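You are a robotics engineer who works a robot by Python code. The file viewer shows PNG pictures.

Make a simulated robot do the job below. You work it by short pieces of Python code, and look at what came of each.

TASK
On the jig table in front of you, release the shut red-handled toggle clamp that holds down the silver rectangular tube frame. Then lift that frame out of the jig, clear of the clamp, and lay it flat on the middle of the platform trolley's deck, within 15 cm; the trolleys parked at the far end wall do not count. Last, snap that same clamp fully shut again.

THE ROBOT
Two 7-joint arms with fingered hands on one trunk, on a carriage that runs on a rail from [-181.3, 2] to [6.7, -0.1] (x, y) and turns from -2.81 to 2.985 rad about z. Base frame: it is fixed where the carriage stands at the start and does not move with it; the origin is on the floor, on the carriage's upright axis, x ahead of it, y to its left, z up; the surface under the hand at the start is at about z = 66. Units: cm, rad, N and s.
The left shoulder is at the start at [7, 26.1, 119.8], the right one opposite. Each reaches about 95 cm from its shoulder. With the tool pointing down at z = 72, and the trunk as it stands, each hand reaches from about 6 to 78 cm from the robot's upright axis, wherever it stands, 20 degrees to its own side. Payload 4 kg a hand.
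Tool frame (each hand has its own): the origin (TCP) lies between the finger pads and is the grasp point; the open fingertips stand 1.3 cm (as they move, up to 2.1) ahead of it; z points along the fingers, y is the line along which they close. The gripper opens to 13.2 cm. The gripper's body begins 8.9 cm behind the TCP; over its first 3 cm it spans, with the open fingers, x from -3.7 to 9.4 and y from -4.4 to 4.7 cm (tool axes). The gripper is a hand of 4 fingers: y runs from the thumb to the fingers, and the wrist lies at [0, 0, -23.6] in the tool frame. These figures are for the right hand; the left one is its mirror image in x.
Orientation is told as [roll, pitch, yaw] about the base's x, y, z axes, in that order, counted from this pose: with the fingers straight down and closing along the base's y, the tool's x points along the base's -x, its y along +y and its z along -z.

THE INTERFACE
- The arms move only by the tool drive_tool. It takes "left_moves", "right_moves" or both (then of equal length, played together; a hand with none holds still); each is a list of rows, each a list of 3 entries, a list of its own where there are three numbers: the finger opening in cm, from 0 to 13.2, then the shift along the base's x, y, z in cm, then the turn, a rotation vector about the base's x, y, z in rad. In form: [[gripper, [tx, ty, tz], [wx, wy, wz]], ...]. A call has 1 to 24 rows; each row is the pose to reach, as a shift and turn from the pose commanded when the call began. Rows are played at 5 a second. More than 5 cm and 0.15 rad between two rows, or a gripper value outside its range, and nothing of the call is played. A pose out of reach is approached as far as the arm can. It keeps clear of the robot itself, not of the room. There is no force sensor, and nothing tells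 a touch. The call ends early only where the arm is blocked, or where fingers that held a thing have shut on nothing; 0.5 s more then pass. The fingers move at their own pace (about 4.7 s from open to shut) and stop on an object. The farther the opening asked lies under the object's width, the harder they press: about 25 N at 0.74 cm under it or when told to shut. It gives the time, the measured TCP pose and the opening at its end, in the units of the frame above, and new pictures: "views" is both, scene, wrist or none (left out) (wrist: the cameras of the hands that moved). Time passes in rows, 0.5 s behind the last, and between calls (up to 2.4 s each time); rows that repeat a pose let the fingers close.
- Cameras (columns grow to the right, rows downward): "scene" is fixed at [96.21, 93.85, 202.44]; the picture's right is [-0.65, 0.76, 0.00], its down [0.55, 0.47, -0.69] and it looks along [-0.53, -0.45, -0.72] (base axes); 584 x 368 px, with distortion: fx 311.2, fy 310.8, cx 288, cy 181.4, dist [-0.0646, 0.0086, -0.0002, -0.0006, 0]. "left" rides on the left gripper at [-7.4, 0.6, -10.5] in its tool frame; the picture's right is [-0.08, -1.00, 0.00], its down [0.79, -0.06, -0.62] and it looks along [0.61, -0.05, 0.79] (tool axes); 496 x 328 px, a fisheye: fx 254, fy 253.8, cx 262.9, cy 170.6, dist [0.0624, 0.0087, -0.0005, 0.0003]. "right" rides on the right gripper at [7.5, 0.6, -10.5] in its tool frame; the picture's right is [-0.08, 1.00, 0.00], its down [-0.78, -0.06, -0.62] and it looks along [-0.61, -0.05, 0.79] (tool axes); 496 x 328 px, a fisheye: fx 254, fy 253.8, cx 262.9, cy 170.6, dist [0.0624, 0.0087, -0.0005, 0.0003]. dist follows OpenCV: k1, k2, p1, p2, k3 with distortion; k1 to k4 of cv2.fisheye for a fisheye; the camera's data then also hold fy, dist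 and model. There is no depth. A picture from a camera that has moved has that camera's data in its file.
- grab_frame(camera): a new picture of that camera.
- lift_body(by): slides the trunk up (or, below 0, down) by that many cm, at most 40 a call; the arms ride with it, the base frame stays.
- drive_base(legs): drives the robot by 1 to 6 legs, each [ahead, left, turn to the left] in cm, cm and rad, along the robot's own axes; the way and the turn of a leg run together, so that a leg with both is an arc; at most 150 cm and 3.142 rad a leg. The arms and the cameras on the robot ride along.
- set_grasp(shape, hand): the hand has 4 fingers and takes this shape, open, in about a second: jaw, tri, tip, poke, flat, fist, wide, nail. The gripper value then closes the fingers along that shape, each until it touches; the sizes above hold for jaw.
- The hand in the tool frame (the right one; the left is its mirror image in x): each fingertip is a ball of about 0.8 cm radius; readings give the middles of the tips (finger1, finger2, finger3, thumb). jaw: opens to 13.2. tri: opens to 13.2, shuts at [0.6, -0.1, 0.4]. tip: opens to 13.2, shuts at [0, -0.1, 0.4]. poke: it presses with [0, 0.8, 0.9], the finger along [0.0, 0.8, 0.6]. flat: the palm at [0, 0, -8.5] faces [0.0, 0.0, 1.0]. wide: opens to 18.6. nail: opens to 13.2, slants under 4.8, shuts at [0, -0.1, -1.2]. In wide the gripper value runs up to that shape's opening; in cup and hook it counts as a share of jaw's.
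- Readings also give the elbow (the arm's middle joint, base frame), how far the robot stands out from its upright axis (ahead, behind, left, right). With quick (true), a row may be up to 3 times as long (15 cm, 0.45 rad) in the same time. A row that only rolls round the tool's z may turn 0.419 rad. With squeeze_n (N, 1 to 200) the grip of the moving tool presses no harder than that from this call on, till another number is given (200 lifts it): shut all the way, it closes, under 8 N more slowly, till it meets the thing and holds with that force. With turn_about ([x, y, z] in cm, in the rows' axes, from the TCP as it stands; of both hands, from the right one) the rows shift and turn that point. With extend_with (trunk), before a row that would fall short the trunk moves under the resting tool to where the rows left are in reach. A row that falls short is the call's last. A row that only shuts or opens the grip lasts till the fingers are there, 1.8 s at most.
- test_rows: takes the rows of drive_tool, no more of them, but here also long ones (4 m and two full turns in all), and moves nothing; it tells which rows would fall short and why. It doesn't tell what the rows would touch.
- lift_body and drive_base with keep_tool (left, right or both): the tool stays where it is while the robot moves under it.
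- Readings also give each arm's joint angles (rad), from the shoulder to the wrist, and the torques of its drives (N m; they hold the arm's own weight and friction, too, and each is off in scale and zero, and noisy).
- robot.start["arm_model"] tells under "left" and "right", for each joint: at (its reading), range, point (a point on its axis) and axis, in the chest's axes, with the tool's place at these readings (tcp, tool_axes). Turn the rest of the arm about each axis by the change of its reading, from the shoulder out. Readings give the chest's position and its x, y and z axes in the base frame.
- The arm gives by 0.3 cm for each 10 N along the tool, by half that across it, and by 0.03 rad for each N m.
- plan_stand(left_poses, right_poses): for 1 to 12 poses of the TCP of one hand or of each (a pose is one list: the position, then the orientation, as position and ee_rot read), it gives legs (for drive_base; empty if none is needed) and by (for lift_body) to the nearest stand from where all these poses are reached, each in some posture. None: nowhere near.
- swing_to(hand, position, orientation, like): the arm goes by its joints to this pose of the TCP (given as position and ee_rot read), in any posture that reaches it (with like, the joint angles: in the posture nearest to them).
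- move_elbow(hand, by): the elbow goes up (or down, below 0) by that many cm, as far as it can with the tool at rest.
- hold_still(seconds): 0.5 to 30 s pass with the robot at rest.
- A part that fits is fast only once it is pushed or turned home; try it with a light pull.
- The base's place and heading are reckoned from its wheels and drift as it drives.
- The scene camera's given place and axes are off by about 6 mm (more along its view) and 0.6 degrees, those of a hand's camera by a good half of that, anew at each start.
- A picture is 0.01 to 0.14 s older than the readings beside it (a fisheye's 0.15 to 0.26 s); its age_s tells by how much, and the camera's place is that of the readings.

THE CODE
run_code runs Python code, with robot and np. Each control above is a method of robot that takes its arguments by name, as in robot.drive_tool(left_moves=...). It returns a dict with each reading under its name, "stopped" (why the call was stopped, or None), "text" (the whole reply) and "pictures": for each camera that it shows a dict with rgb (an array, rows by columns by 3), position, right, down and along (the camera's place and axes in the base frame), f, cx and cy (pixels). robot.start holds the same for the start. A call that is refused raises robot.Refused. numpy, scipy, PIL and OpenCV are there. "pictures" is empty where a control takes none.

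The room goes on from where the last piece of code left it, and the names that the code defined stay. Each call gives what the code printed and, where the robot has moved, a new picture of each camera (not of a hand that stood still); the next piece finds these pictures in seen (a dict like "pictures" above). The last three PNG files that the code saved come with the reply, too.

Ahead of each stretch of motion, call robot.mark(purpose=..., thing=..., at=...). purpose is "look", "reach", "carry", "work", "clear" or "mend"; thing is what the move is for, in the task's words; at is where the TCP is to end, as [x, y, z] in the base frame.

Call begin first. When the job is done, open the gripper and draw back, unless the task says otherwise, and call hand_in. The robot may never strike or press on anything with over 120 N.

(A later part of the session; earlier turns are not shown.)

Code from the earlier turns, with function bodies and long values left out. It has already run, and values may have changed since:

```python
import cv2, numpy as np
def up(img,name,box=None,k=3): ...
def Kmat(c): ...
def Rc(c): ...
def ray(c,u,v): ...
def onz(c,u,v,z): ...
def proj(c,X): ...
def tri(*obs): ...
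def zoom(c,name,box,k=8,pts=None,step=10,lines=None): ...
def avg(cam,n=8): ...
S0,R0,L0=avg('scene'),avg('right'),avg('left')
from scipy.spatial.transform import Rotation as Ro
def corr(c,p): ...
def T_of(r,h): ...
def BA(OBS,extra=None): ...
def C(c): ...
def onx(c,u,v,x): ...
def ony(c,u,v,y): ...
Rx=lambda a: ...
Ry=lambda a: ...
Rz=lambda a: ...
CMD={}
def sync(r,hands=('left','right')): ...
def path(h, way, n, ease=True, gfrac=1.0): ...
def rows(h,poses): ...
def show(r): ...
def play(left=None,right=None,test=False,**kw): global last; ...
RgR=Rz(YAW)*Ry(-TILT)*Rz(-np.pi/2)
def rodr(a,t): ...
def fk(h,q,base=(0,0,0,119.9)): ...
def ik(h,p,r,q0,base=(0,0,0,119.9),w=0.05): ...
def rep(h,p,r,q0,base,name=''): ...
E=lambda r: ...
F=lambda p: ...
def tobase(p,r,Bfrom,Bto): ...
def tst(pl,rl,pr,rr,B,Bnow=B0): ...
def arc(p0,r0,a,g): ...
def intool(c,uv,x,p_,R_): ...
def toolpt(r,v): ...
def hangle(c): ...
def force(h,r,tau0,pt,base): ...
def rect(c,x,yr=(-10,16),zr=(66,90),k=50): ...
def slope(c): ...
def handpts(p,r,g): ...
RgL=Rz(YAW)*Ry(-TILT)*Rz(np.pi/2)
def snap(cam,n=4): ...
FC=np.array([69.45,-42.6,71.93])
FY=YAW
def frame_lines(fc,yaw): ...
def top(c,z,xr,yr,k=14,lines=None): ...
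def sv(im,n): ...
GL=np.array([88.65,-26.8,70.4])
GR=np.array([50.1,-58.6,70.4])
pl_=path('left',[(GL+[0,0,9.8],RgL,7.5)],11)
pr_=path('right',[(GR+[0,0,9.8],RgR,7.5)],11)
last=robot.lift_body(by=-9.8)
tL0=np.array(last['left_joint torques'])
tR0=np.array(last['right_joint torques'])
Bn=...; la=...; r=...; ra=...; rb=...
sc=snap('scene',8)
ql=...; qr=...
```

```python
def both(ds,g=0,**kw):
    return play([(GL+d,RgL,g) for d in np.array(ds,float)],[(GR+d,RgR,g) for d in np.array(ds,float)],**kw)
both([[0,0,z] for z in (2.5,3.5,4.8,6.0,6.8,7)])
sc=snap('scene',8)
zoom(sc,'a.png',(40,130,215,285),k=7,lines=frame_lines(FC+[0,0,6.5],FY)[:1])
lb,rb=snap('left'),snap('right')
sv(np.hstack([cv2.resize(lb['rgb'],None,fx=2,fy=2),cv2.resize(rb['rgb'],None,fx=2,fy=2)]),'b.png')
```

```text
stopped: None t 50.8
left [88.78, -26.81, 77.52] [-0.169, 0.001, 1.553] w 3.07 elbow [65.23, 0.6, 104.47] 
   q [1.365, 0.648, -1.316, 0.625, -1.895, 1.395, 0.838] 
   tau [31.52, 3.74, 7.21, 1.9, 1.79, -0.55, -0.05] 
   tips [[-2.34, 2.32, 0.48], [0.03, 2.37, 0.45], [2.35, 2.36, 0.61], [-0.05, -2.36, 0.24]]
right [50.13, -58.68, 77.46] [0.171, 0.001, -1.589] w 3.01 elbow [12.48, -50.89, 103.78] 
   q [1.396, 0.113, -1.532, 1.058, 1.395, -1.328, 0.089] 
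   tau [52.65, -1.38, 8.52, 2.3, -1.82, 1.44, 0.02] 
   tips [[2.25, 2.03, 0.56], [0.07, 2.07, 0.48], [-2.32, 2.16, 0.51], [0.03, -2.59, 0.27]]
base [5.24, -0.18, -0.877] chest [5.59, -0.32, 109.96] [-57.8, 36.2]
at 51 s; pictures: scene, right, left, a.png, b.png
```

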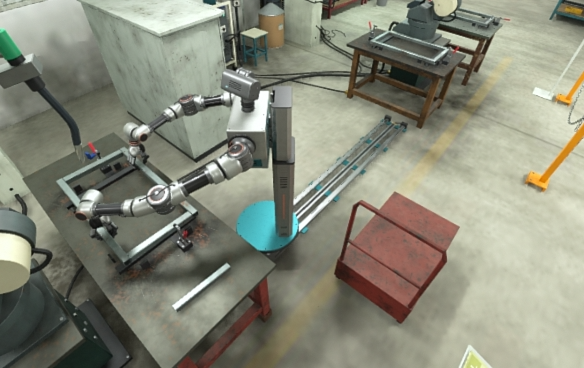

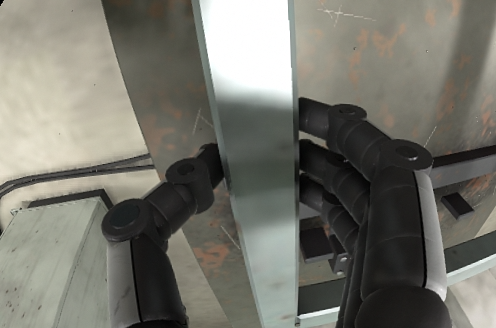

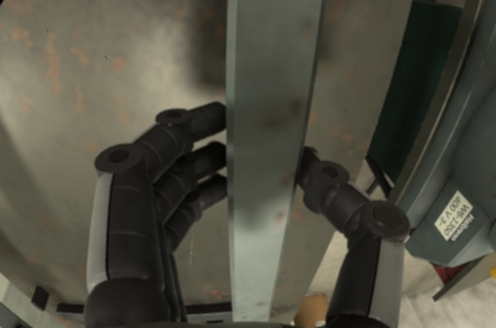

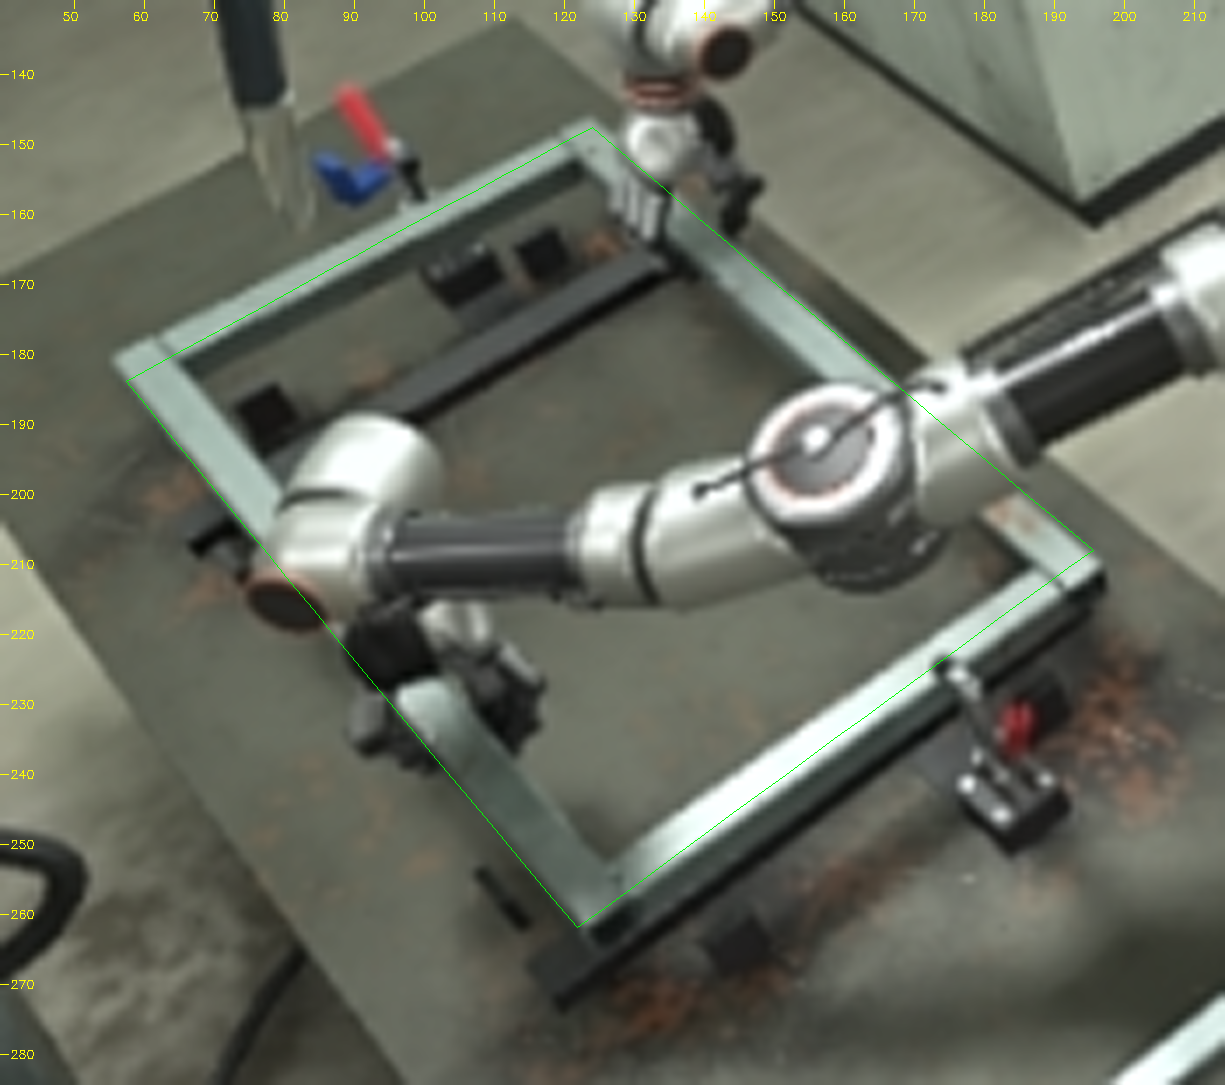

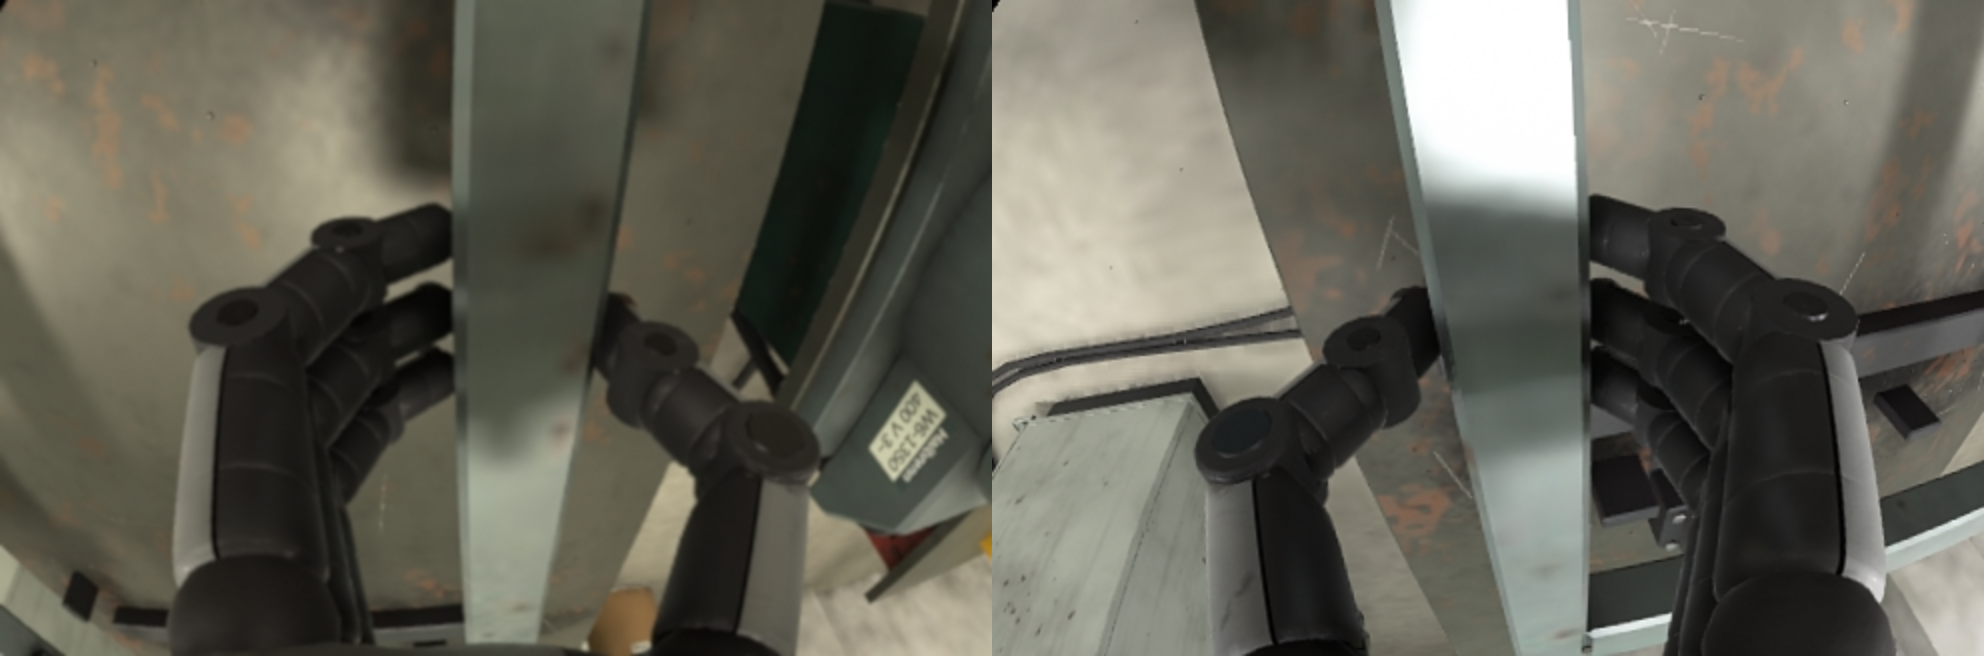

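```python
r=robot.grab_frame(camera='scene'); print(r['text'][:200])
sc2=snap('scene',8)
zoom(sc2,'a.png',(40,130,215,285),k=7,lines=frame_lines(FC+[0,0,6.5],FY)[:1])
lc,rc=snap('left'),snap('right')
sv(np.vstack([np.hstack([cv2.resize(c['rgb'][130:328,200:330],None,fx=3,fy=3) for c in cs]) for cs in ((ra,rb,rc),(la,lb,lc))]),'b.png')
```

```text
taken
at 51 s; pictures: a.png, b.png
```

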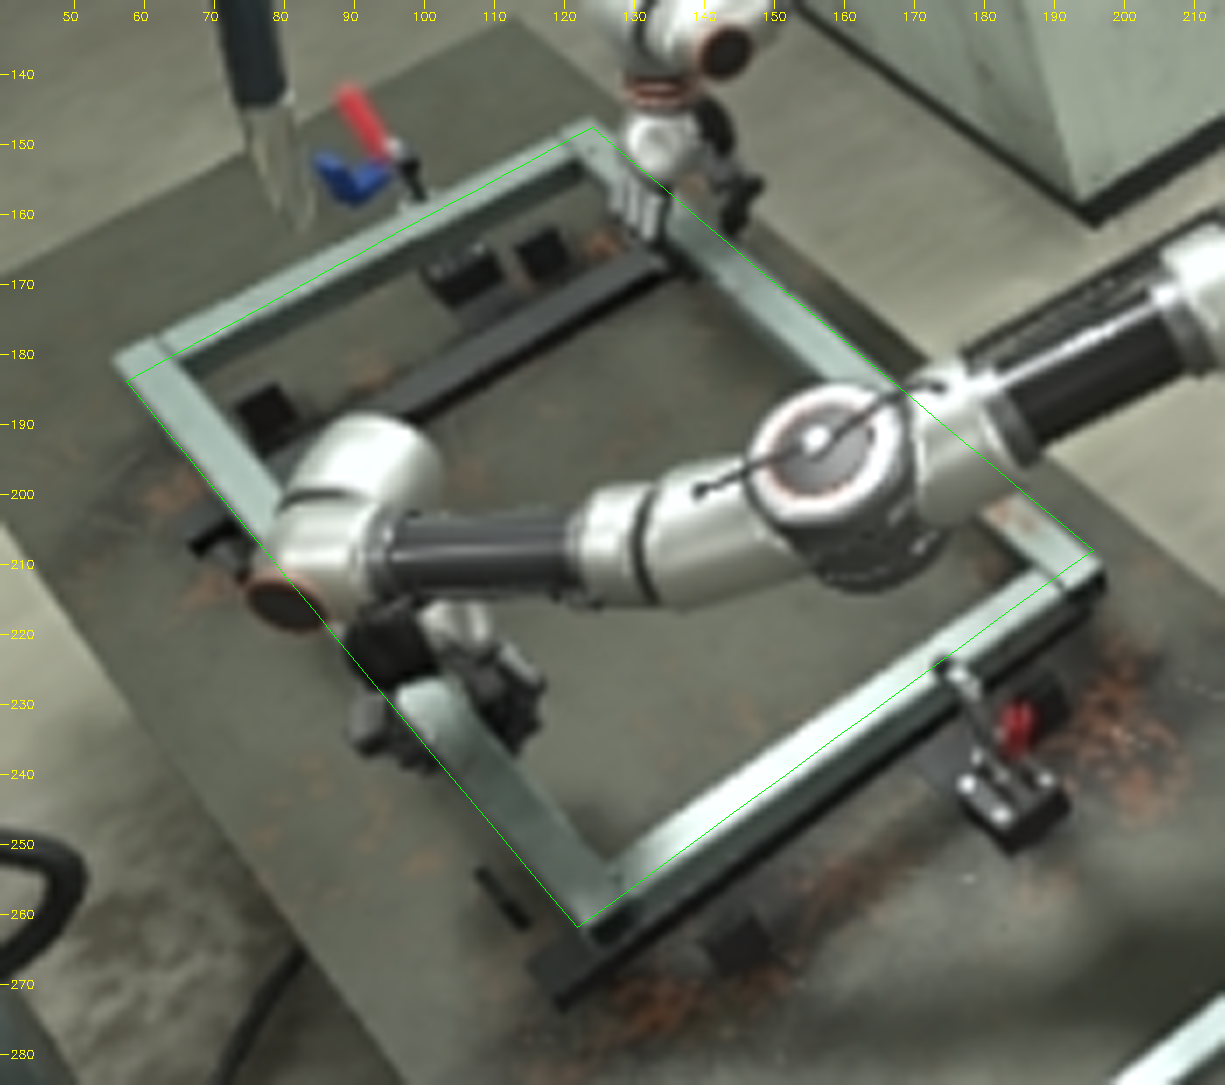

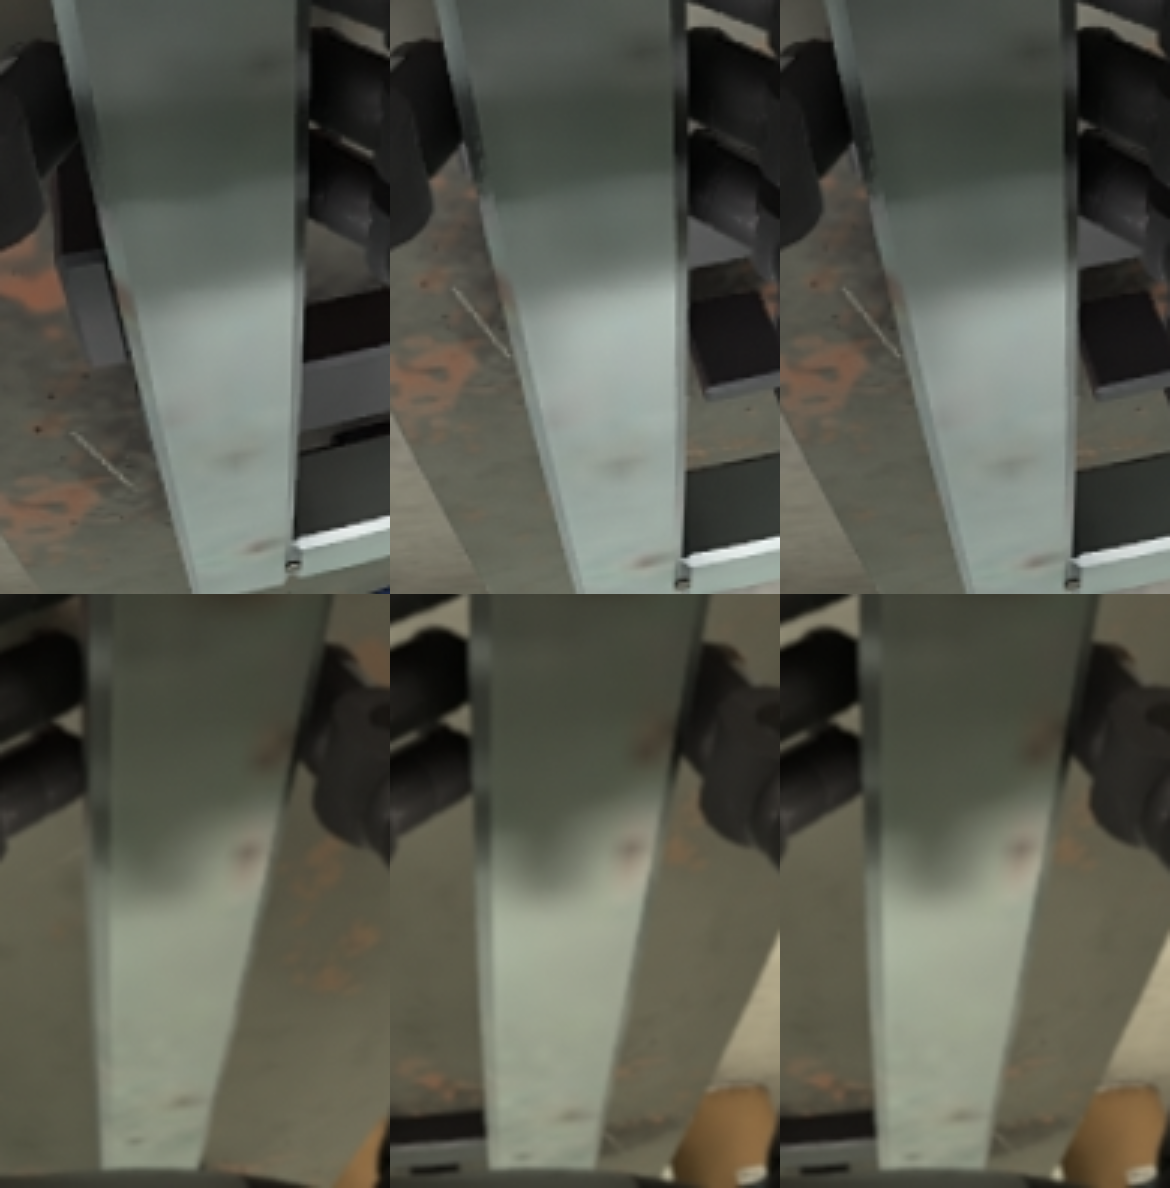

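```python
last=robot.hold_still(seconds=3); show(last)
ld,rd=snap('left'),snap('right')
def cmp(cs_r,cs_l,n='b.png'):
    sv(np.vstack([np.hstack([cv2.resize(c['rgb'][130:328,200:330],None,fx=3,fy=3) for c in cs]) for cs in (cs_r,cs_l)]),n)
cmp((ra,rc,rd),(la,lc,ld))
sc2=snap('scene',8)
zoom(sc2,'a.png',(40,130,215,285),k=7,lines=frame_lines(FC+[0,0,6.5],FY)[:1])
```

```text
stopped: None t 53.8
left [88.77, -26.78, 77.47] [-0.17, 0.002, 1.554] w 3.06 elbow [65.09, 0.18, 104.23] 
   q [1.365, 0.651, -1.318, 0.634, -1.897, 1.395, 0.845] 
   tau [31.56, 3.88, 7.25, 1.93, 1.53, -0.68, -0.04] 
   tips [[-2.34, 2.32, 0.48], [0.03, 2.37, 0.45], [2.35, 2.36, 0.61], [-0.03, -2.44, 0.33]]
right [50.13, -58.65, 77.45] [0.171, 0.005, -1.591] w 3.0 elbow [12.48, -50.89, 103.78] 
   q [1.396, 0.115, -1.531, 1.059, 1.396, -1.328, 0.089] 
   tau [53.73, -0.98, 8.54, 2.16, -1.94, 1.29, 0.05] 
   tips [[2.25, 2.03, 0.56], [0.07, 2.07, 0.48], [-2.32, 2.16, 0.51], [0.03, -2.59, 0.27]]
base [5.24, -0.18, -0.877] chest [5.61, -0.32, 109.96] [-57.8, 36.2]
at 54 s; pictures: scene, b.png, a.png
```

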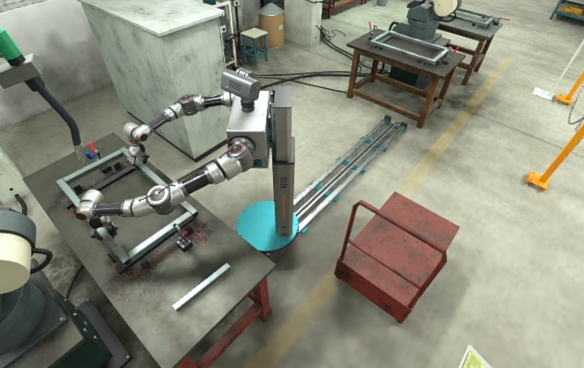

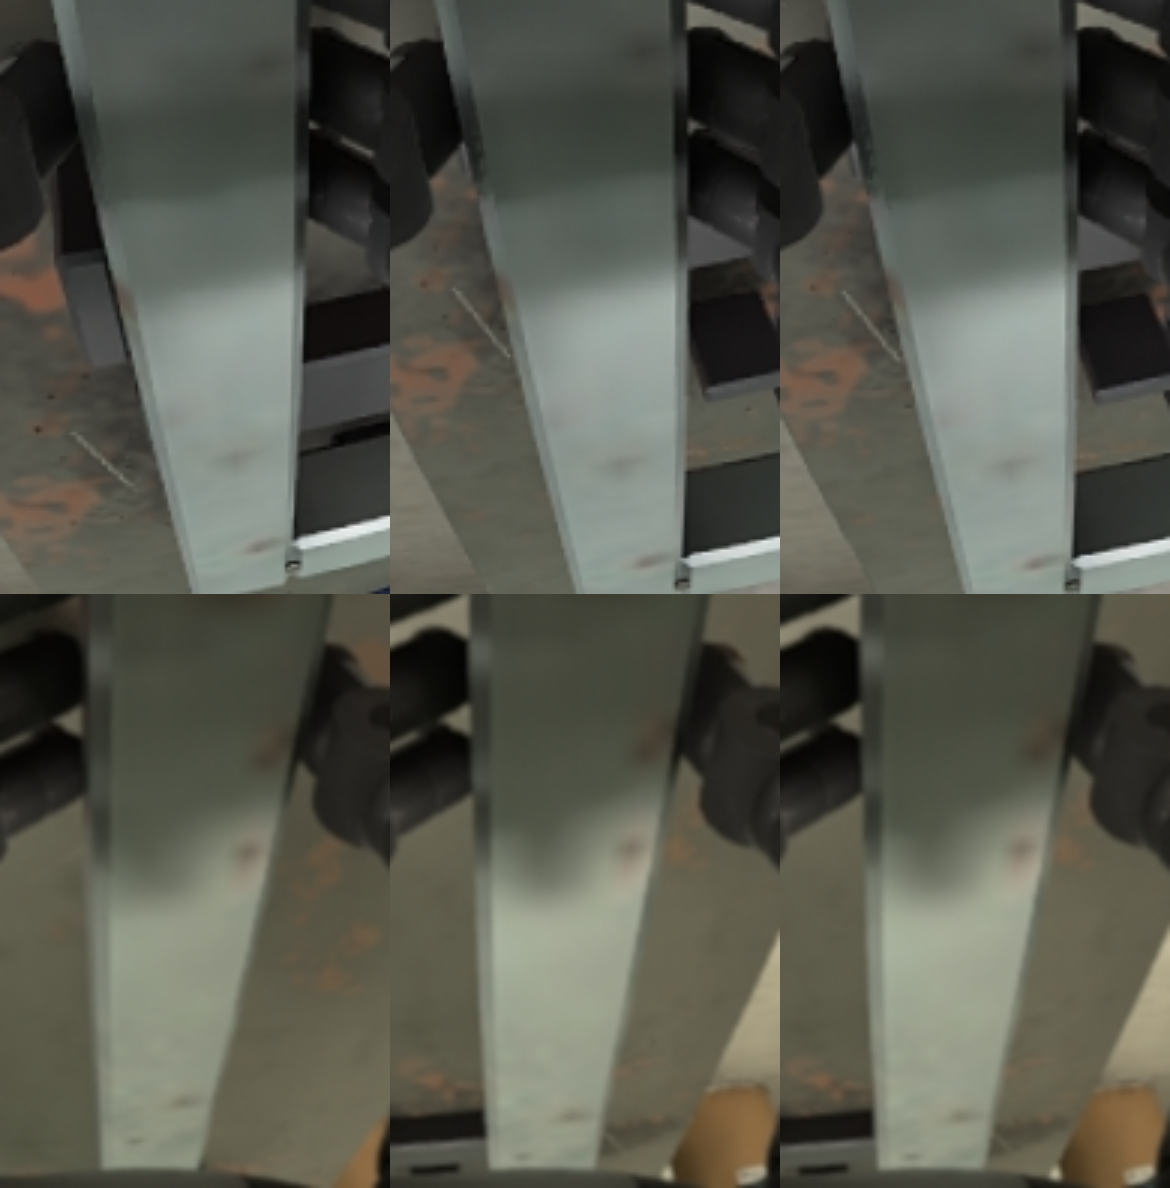

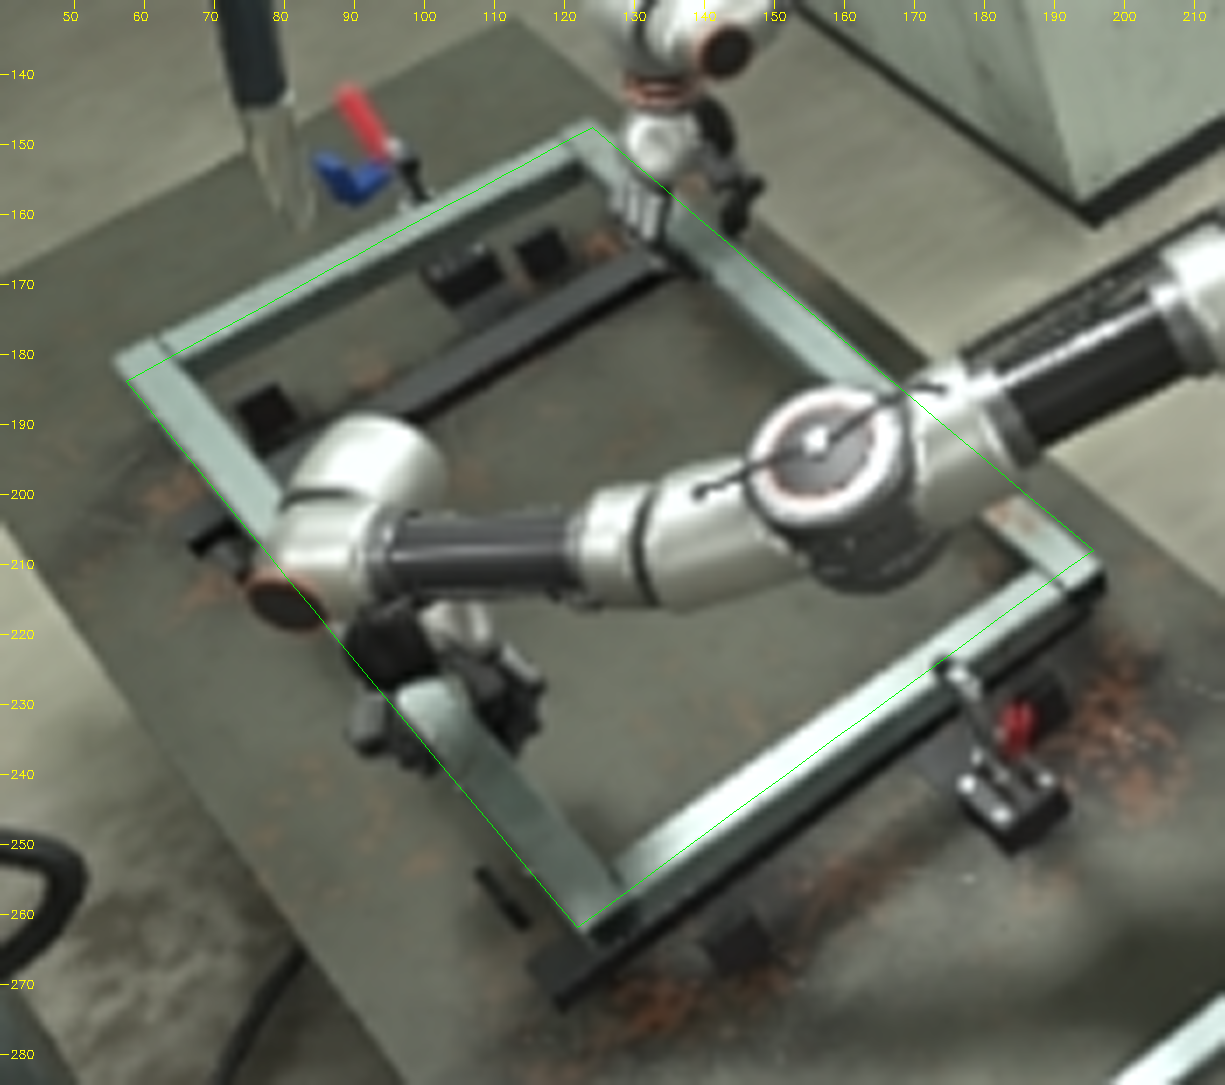

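```python
UAX=(GL-GR)/np.linalg.norm(GL-GR); LV=Ro.from_rotvec(UAX*np.radians(2.7))
way=[(np.array([-3,0,12.]),0.4),(np.array([-12,0,15.5]),0.8),(np.array([-25,0,16.]),1)]
pl_=path('left',[(GL+d,Ro.from_rotvec(LV.as_rotvec()*k)*RgL,0) for d,k in way],15)
pr_=[(p-GL+GR,r_*RgL.inv()*RgR,0) for p,r_,g in pl_]
r=play(pl_,pr_,test=True)
if 'short' not in r['text']:
    r=play(pl_,pr_)
    if not r['stopped'] and min(r['left_width'],r['right_width'])>2.8:
        last=robot.lift_body(by=13); show(last)
        for h in CMD: CMD[h][0]=CMD[h][0]+[0,0,13]
    le,re=snap('left'),snap('right'); cmp((ra,rd,re),(la,ld,le))
    sc2=snap('scene',8)
    zoom(sc2,'a.png',(60,60,300,260),k=5,lines=frame_lines(FC+[-25,0,29],FY)[:1])
```

```text
every row is in reach
left fingertips at the last pose, as now bent (base frame): [[61.7, -24.5, 85.6], [61.6, -26.8, 85.5], [61.6, -29.1, 85.4], [66.3, -26.9, 86.4]]
right fingertips at the last pose, as now bent (base frame): [[27.3, -56.4, 86.3], [27.3, -58.7, 86.2], [27.3, -61.0, 86.2], [22.6, -58.6, 85.8]]
stopped: None t 57.3
left [63.83, -26.76, 86.54] [-0.142, -0.036, 1.557] w 3.02 elbow [66.7, 5.21, 106.76] 
   q [1.412, 0.789, -1.319, 1.595, -1.826, 1.754, 1.623] 
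   tau [23.8, 2.29, 9.95, 0.94, 1.68, 0.93, -0.04] 
   tips [[-2.34, 2.32, 0.48], [0.03, 2.37, 0.45], [2.27, 2.26, 0.54], [-0.03, -2.44, 0.33]]
right [25.34, -58.76, 86.47] [0.143, 0.041, -1.587] w 2.97 elbow [-12.59, -59.41, 108.09] 
   q [1.459, 0.838, -1.443, 2.005, 1.515, -1.494, 0.302] 
   tau [37.25, 0.26, 10.21, 0.6, -1.68, 0.92, 0.01] 
   tips [[2.25, 2.03, 0.56], [0.07, 2.07, 0.48], [-2.32, 2.16, 0.51], [0.03, -2.59, 0.27]]
base [5.24, -0.18, -0.877] chest [5.47, -0.38, 110.61] [-57.8, 36.2]
stopped: None t 59.4
left [63.87, -26.9, 99.5] [-0.14, -0.036, 1.557] w 3.03 elbow [66.44, 5.19, 119.28] 
   q [1.4, 0.787, -1.307, 1.595, -1.833, 1.758, 1.621] 
   tau [26.35, 2.98, 10.48, 0.62, 1.19, 1.37, -0.05] 
   tips [[-2.34, 2.32, 0.48], [0.03, 2.37, 0.45], [2.3, 2.35, 0.52], [0.03, -2.37, 0.36]]
right [25.34, -58.8, 99.47] [0.143, 0.041, -1.587] w 2.97 elbow [-12.64, -59.35, 120.6] 
   q [1.445, 0.838, -1.429, 2.005, 1.508, -1.501, 0.3] 
   tau [41.41, 1.12, 11.13, 0.26, -2.03, 0.47, 0.04] 
   tips [[2.25, 2.03, 0.56], [0.07, 2.07, 0.48], [-2.33, 2.1, 0.59], [0.03, -2.59, 0.27]]
base [5.24, -0.18, -0.877] chest [5.5, -0.37, 123.53] [-71.3, 22.7]
at 59 s; pictures: scene, right, left, b.png, a.png
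```

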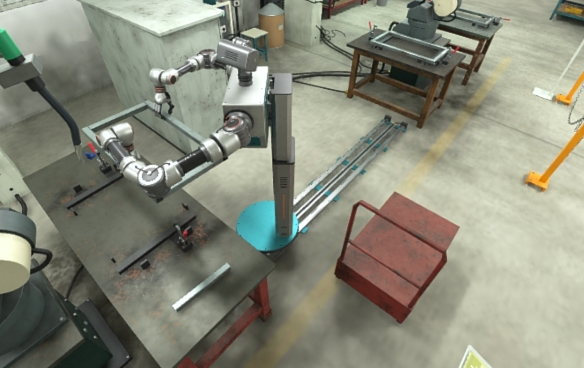

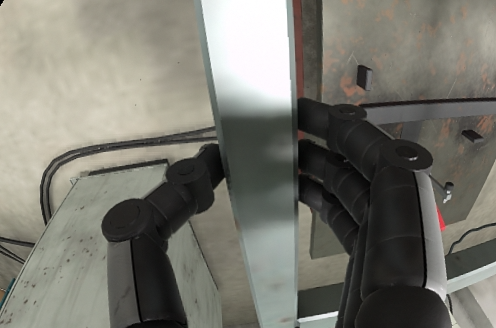

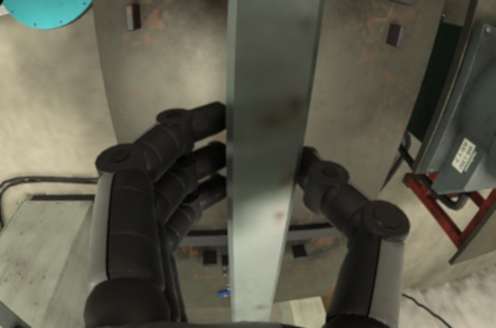

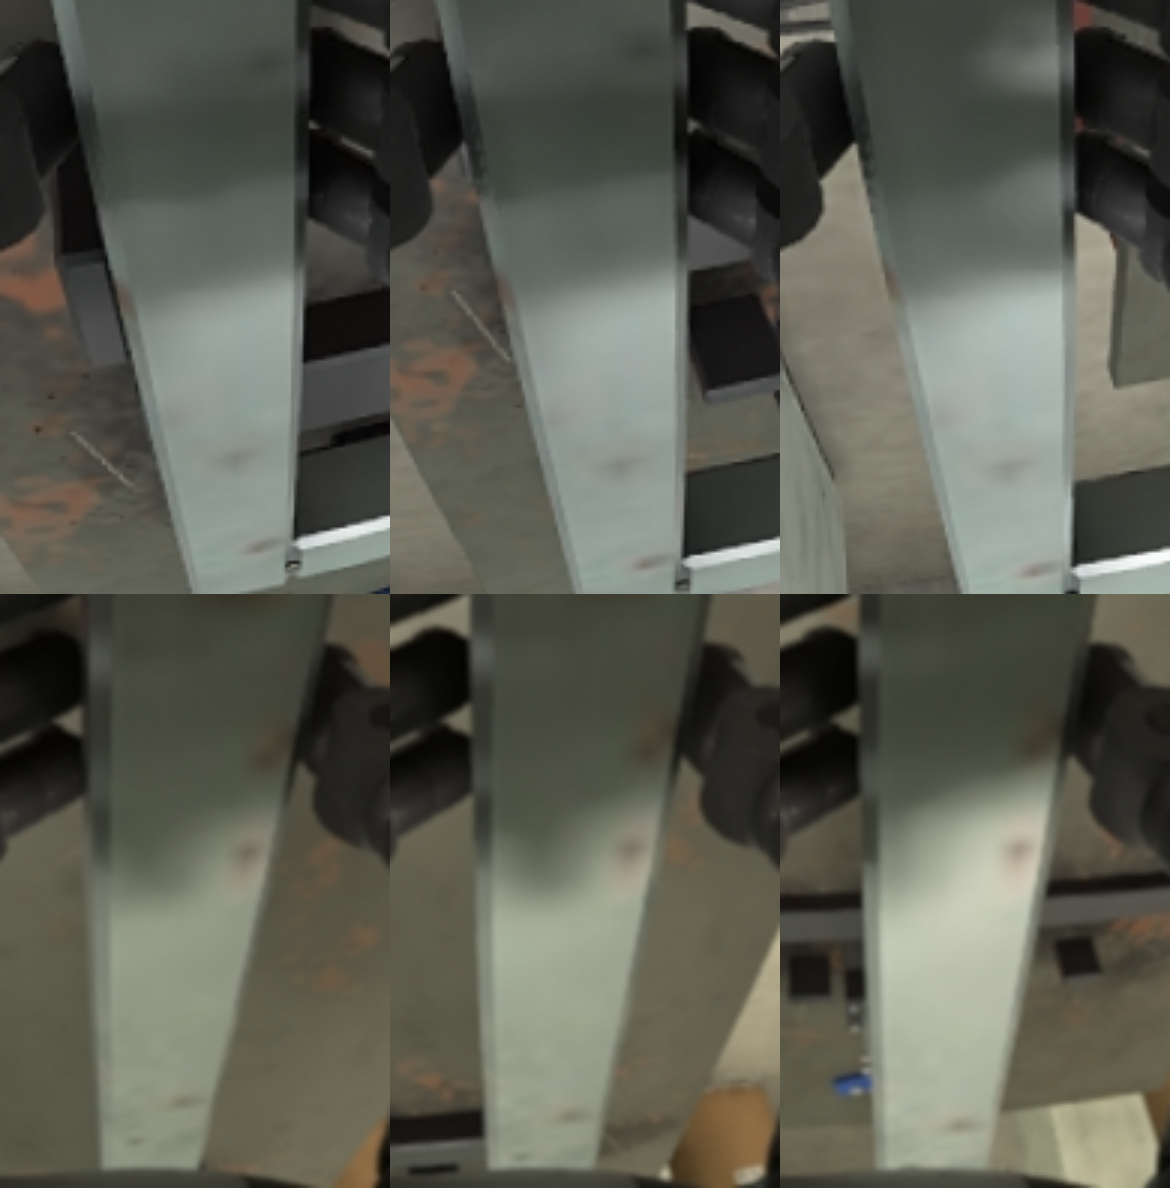

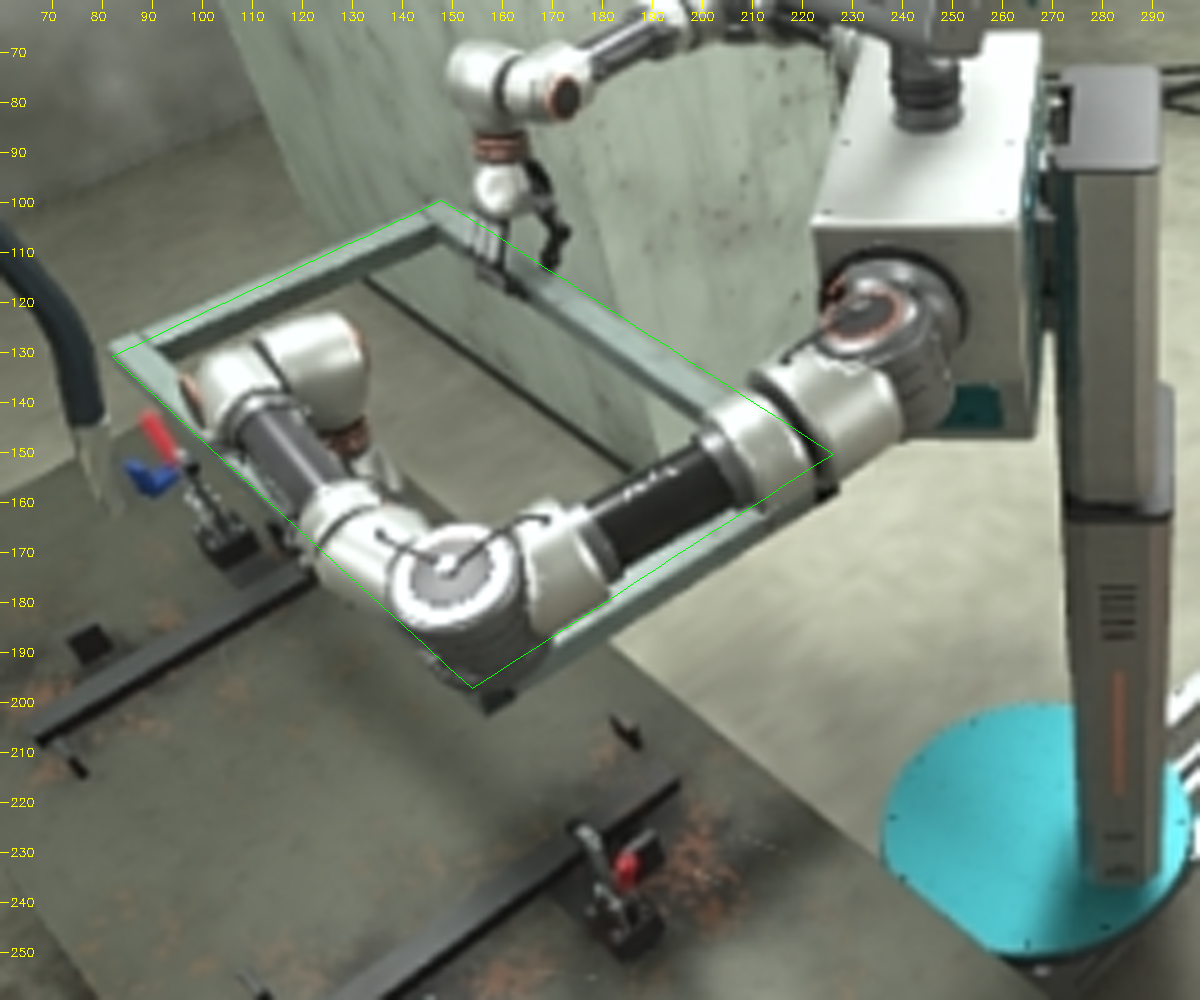

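```python
Sc=C(S0)
for zt in (32.3,33): print([onz(Sc,*uv,zt).round(1) for uv in [(394.2,190.8),(459.3,226.5),(411,309),(337.5,258.5)]])
Bn=tuple(last['robot x, y, heading'])+(last['chest position'][2],)
Q=Rz(np.pi/2); half=Q.apply((GL-GR)/2)
RpL=Q*CMD['left'][1];RpR=Q*CMD['right'][1]
for th in (41,44,47):
  for xr in (-47,-50,-53):
    B2=(xr,0.45,np.radians(th),61); c0=np.array([-40.5,77,34.5])
    a,e1=ik('left',c0+half,RpL,[1.4,1,-1.4,.5,-1.7,1.3,.2],B2); b,e2=ik('right',c0-half,RpR,[1.4,-.3,-1.6,1,1.35,-1.35,.6],B2)
    print(th,xr,a.round(2),round(e1,2),b.round(2),round(e2,2))
    tst(c0+half,RpL,c0-half,RpR,B2,Bn)
```

```text
[array([-73.9,  56.5,  32.3]), array([-73.1, 106.4,  32.3]), array([  0.9, 104.9,  32.3]), array([ 0.7, 55.5, 32.3])]
[array([-73.2,  56.6,  33. ]), array([-72.4, 106.3,  33. ]), array([  1.3, 104.9,  33. ]), array([ 1.1, 55.7, 33. ])]
41 -47 [ 1.45  1.13 -1.41  0.5  -1.71  1.42  0.21] 0.0 [ 1.5  -0.39 -1.61  1.11  1.45 -1.36  0.67] 1.82
[-47.     0.45   0.72  61.  ] ['right hand would fall short: row 1 (row 1: joint 2 at its end (1 is at the shoulder); short by 1.9 cm and 0.0 rad; no clear posture reaches the last pose from here; it does with the tool turned by [-0.017, -0.262, -0.017] rad about the base axes; with extend_with the robot looks for a place from which the rows are in reach)']
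41 -50 [ 1.46  1.08 -1.41  0.48 -1.72  1.42  0.24] 0.0 [ 1.51 -0.39 -1.6   1.03  1.47 -1.37  0.59] 1.07
[-50.     0.45   0.72  61.  ] ['right hand would fall short: row 1 (row 1: joint 2 at its end (1 is at the shoulder); short by 0.8 cm and 0.0 rad; no clear posture reaches the last pose from here; it does with the tool turned by [0.349, -0.384, 0.035] rad about the base axes; with extend_with the robot looks for a place from which the rows are in reach)']
41 -53 [ 1.47  1.01 -1.42  0.43 -1.73  1.42  0.26] 0.0 [ 1.51 -0.39 -1.6   0.95  1.49 -1.38  0.51] 0.49
[-53.     0.45   0.72  61.  ] ['every row is in reach']
44 -47 [ 1.47  1.02 -1.41  0.41 -1.72  1.41  0.18] 0.0 [ 1.51 -0.39 -1.6   1.05  1.46 -1.4   0.66] 0.14
[-47.     0.45   0.77  61.  ] ['every row is in reach']
44 -50 [ 1.48  0.96 -1.42  0.38 -1.73  1.42  0.2 ] 0.0 [ 1.47 -0.36 -1.54  1.02  1.41 -1.44  0.6 ] 0.0
[-50.     0.45   0.77  61.  ] ['every row is in reach']
44 -53 [ 1.49  0.89 -1.42  0.31 -1.73  1.41  0.21] 0.0 [ 1.47 -0.32 -1.54  1.01  1.42 -1.43  0.55] 0.0
[-53.     0.45   0.77  61.  ] ['every row is in reach']
47 -47 [ 1.49  0.89 -1.42  0.29 -1.73  1.41  0.13] 0.0 [ 1.47 -0.31 -1.55  1.13  1.39 -1.44  0.71] 0.0
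[-47.     0.45   0.82  61.  ] ['every row is in reach']
47 -50 [ 1.5   0.82 -1.42  0.22 -1.73  1.41  0.14] 0.0 [ 1.47 -0.27 -1.54  1.12  1.4  -1.44  0.66] 0.0
[-50.     0.45   0.82  61.  ] ['every row is in reach']
47 -53 [ 1.51  0.7  -1.42  0.06 -1.74  1.39  0.09] 0.0 [ 1.47 -0.23 -1.54  1.11  1.41 -1.44  0.61] 0.0
[-53.     0.45   0.82  61.  ] ['every row is in reach']
at 59 s; pictures: scene
```

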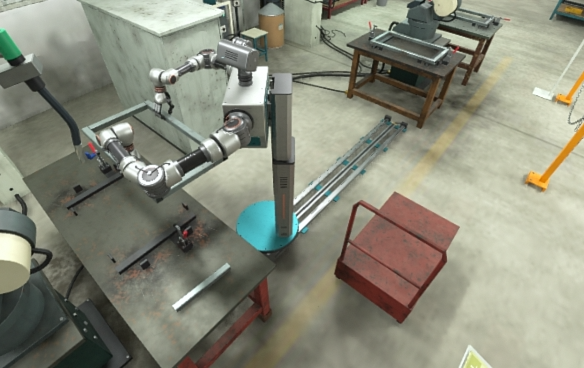

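```python
def leg(x,th):
    x0,y0,t0=last['robot x, y, heading']; dt=th-t0; d=np.array([x-x0,-(x-x0)*2.1/188,0])
    v=Rz(-(t0+dt/2)).apply(d)/np.sinc(dt/2/np.pi); return [float(v[0]),float(v[1]),float(dt)]
def ride(B_old,B_new):
    for h in CMD:
        p,r_=tobase(CMD[h][0],CMD[h][1],tuple(B_old)+(0,),tuple(B_new)+(0,)); CMD[h][0]=p;CMD[h][1]=r_
lg=leg(-50,0.777);print(lg); Bo=last['robot x, y, heading']
last=robot.drive_base(legs=[lg]); show(last); ride(Bo,last['robot x, y, heading']); print(CMD['left'][0],CMD['right'][0])
lf,rf=snap('left'),snap('right'); cmp((ra,re,rf),(la,le,lf))
sv(np.hstack([cv2.resize(lf['rgb'],None,fx=2,fy=2),cv2.resize(rf['rgb'],None,fx=2,fy=2)]),'c.png')
sc2=snap('scene',8)
def fnow():
    a,b=np.array(last['left_position']),np.array(last['right_position']); d=a-b
    return (a+b)/2+[0,0,1.3],np.arctan2(d[1],d[0])-np.arctan2(*(GL-GR)[1::-1])+FY
print(fnow())
zoom(sc2,'a.png',(220,50,480,330),k=4,lines=frame_lines(*fnow())[:1])
```

```text
[-62.03516657426149, -2.4100525423244874, 1.654]
stopped: None t 64.2
left [-27.88, 60.82, 99.63] [-0.139, -0.034, -3.084] w 3.03 elbow [-60.01, 61.36, 119.45] 
   q [1.401, 0.787, -1.306, 1.59, -1.829, 1.758, 1.618] 
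   tau [25.82, 2.46, 10.8, 1.13, 1.64, 0.58, -0.01] 
   tips [[-2.34, 2.32, 0.48], [0.03, 2.37, 0.45], [2.3, 2.35, 0.52], [0.03, -2.37, 0.36]]
right [6.57, 24.61, 99.57] [0.142, 0.041, 0.056] w 2.97 elbow [10.02, -13.4, 120.49] 
   q [1.445, 0.838, -1.429, 2.005, 1.508, -1.501, 0.3] 
   tau [40.98, 0.4, 11.18, 0.55, -1.99, 0.93, 0.07] 
   tips [[2.25, 2.03, 0.56], [0.07, 2.07, 0.48], [-2.33, 2.1, 0.59], [0.03, -2.59, 0.27]]
base [-50.71, 0.4, 0.764] chest [-50.31, 0.64, 123.51] [-71.3, 22.7]
[-28.253  60.533  99.4  ] [ 6.173 24.309 99.4  ]
(array([-10.655,  42.715, 100.9  ]), np.float64(1.6262494681728126))
at 64 s; pictures: scene, right, left, b.png, c.png, a.png
```

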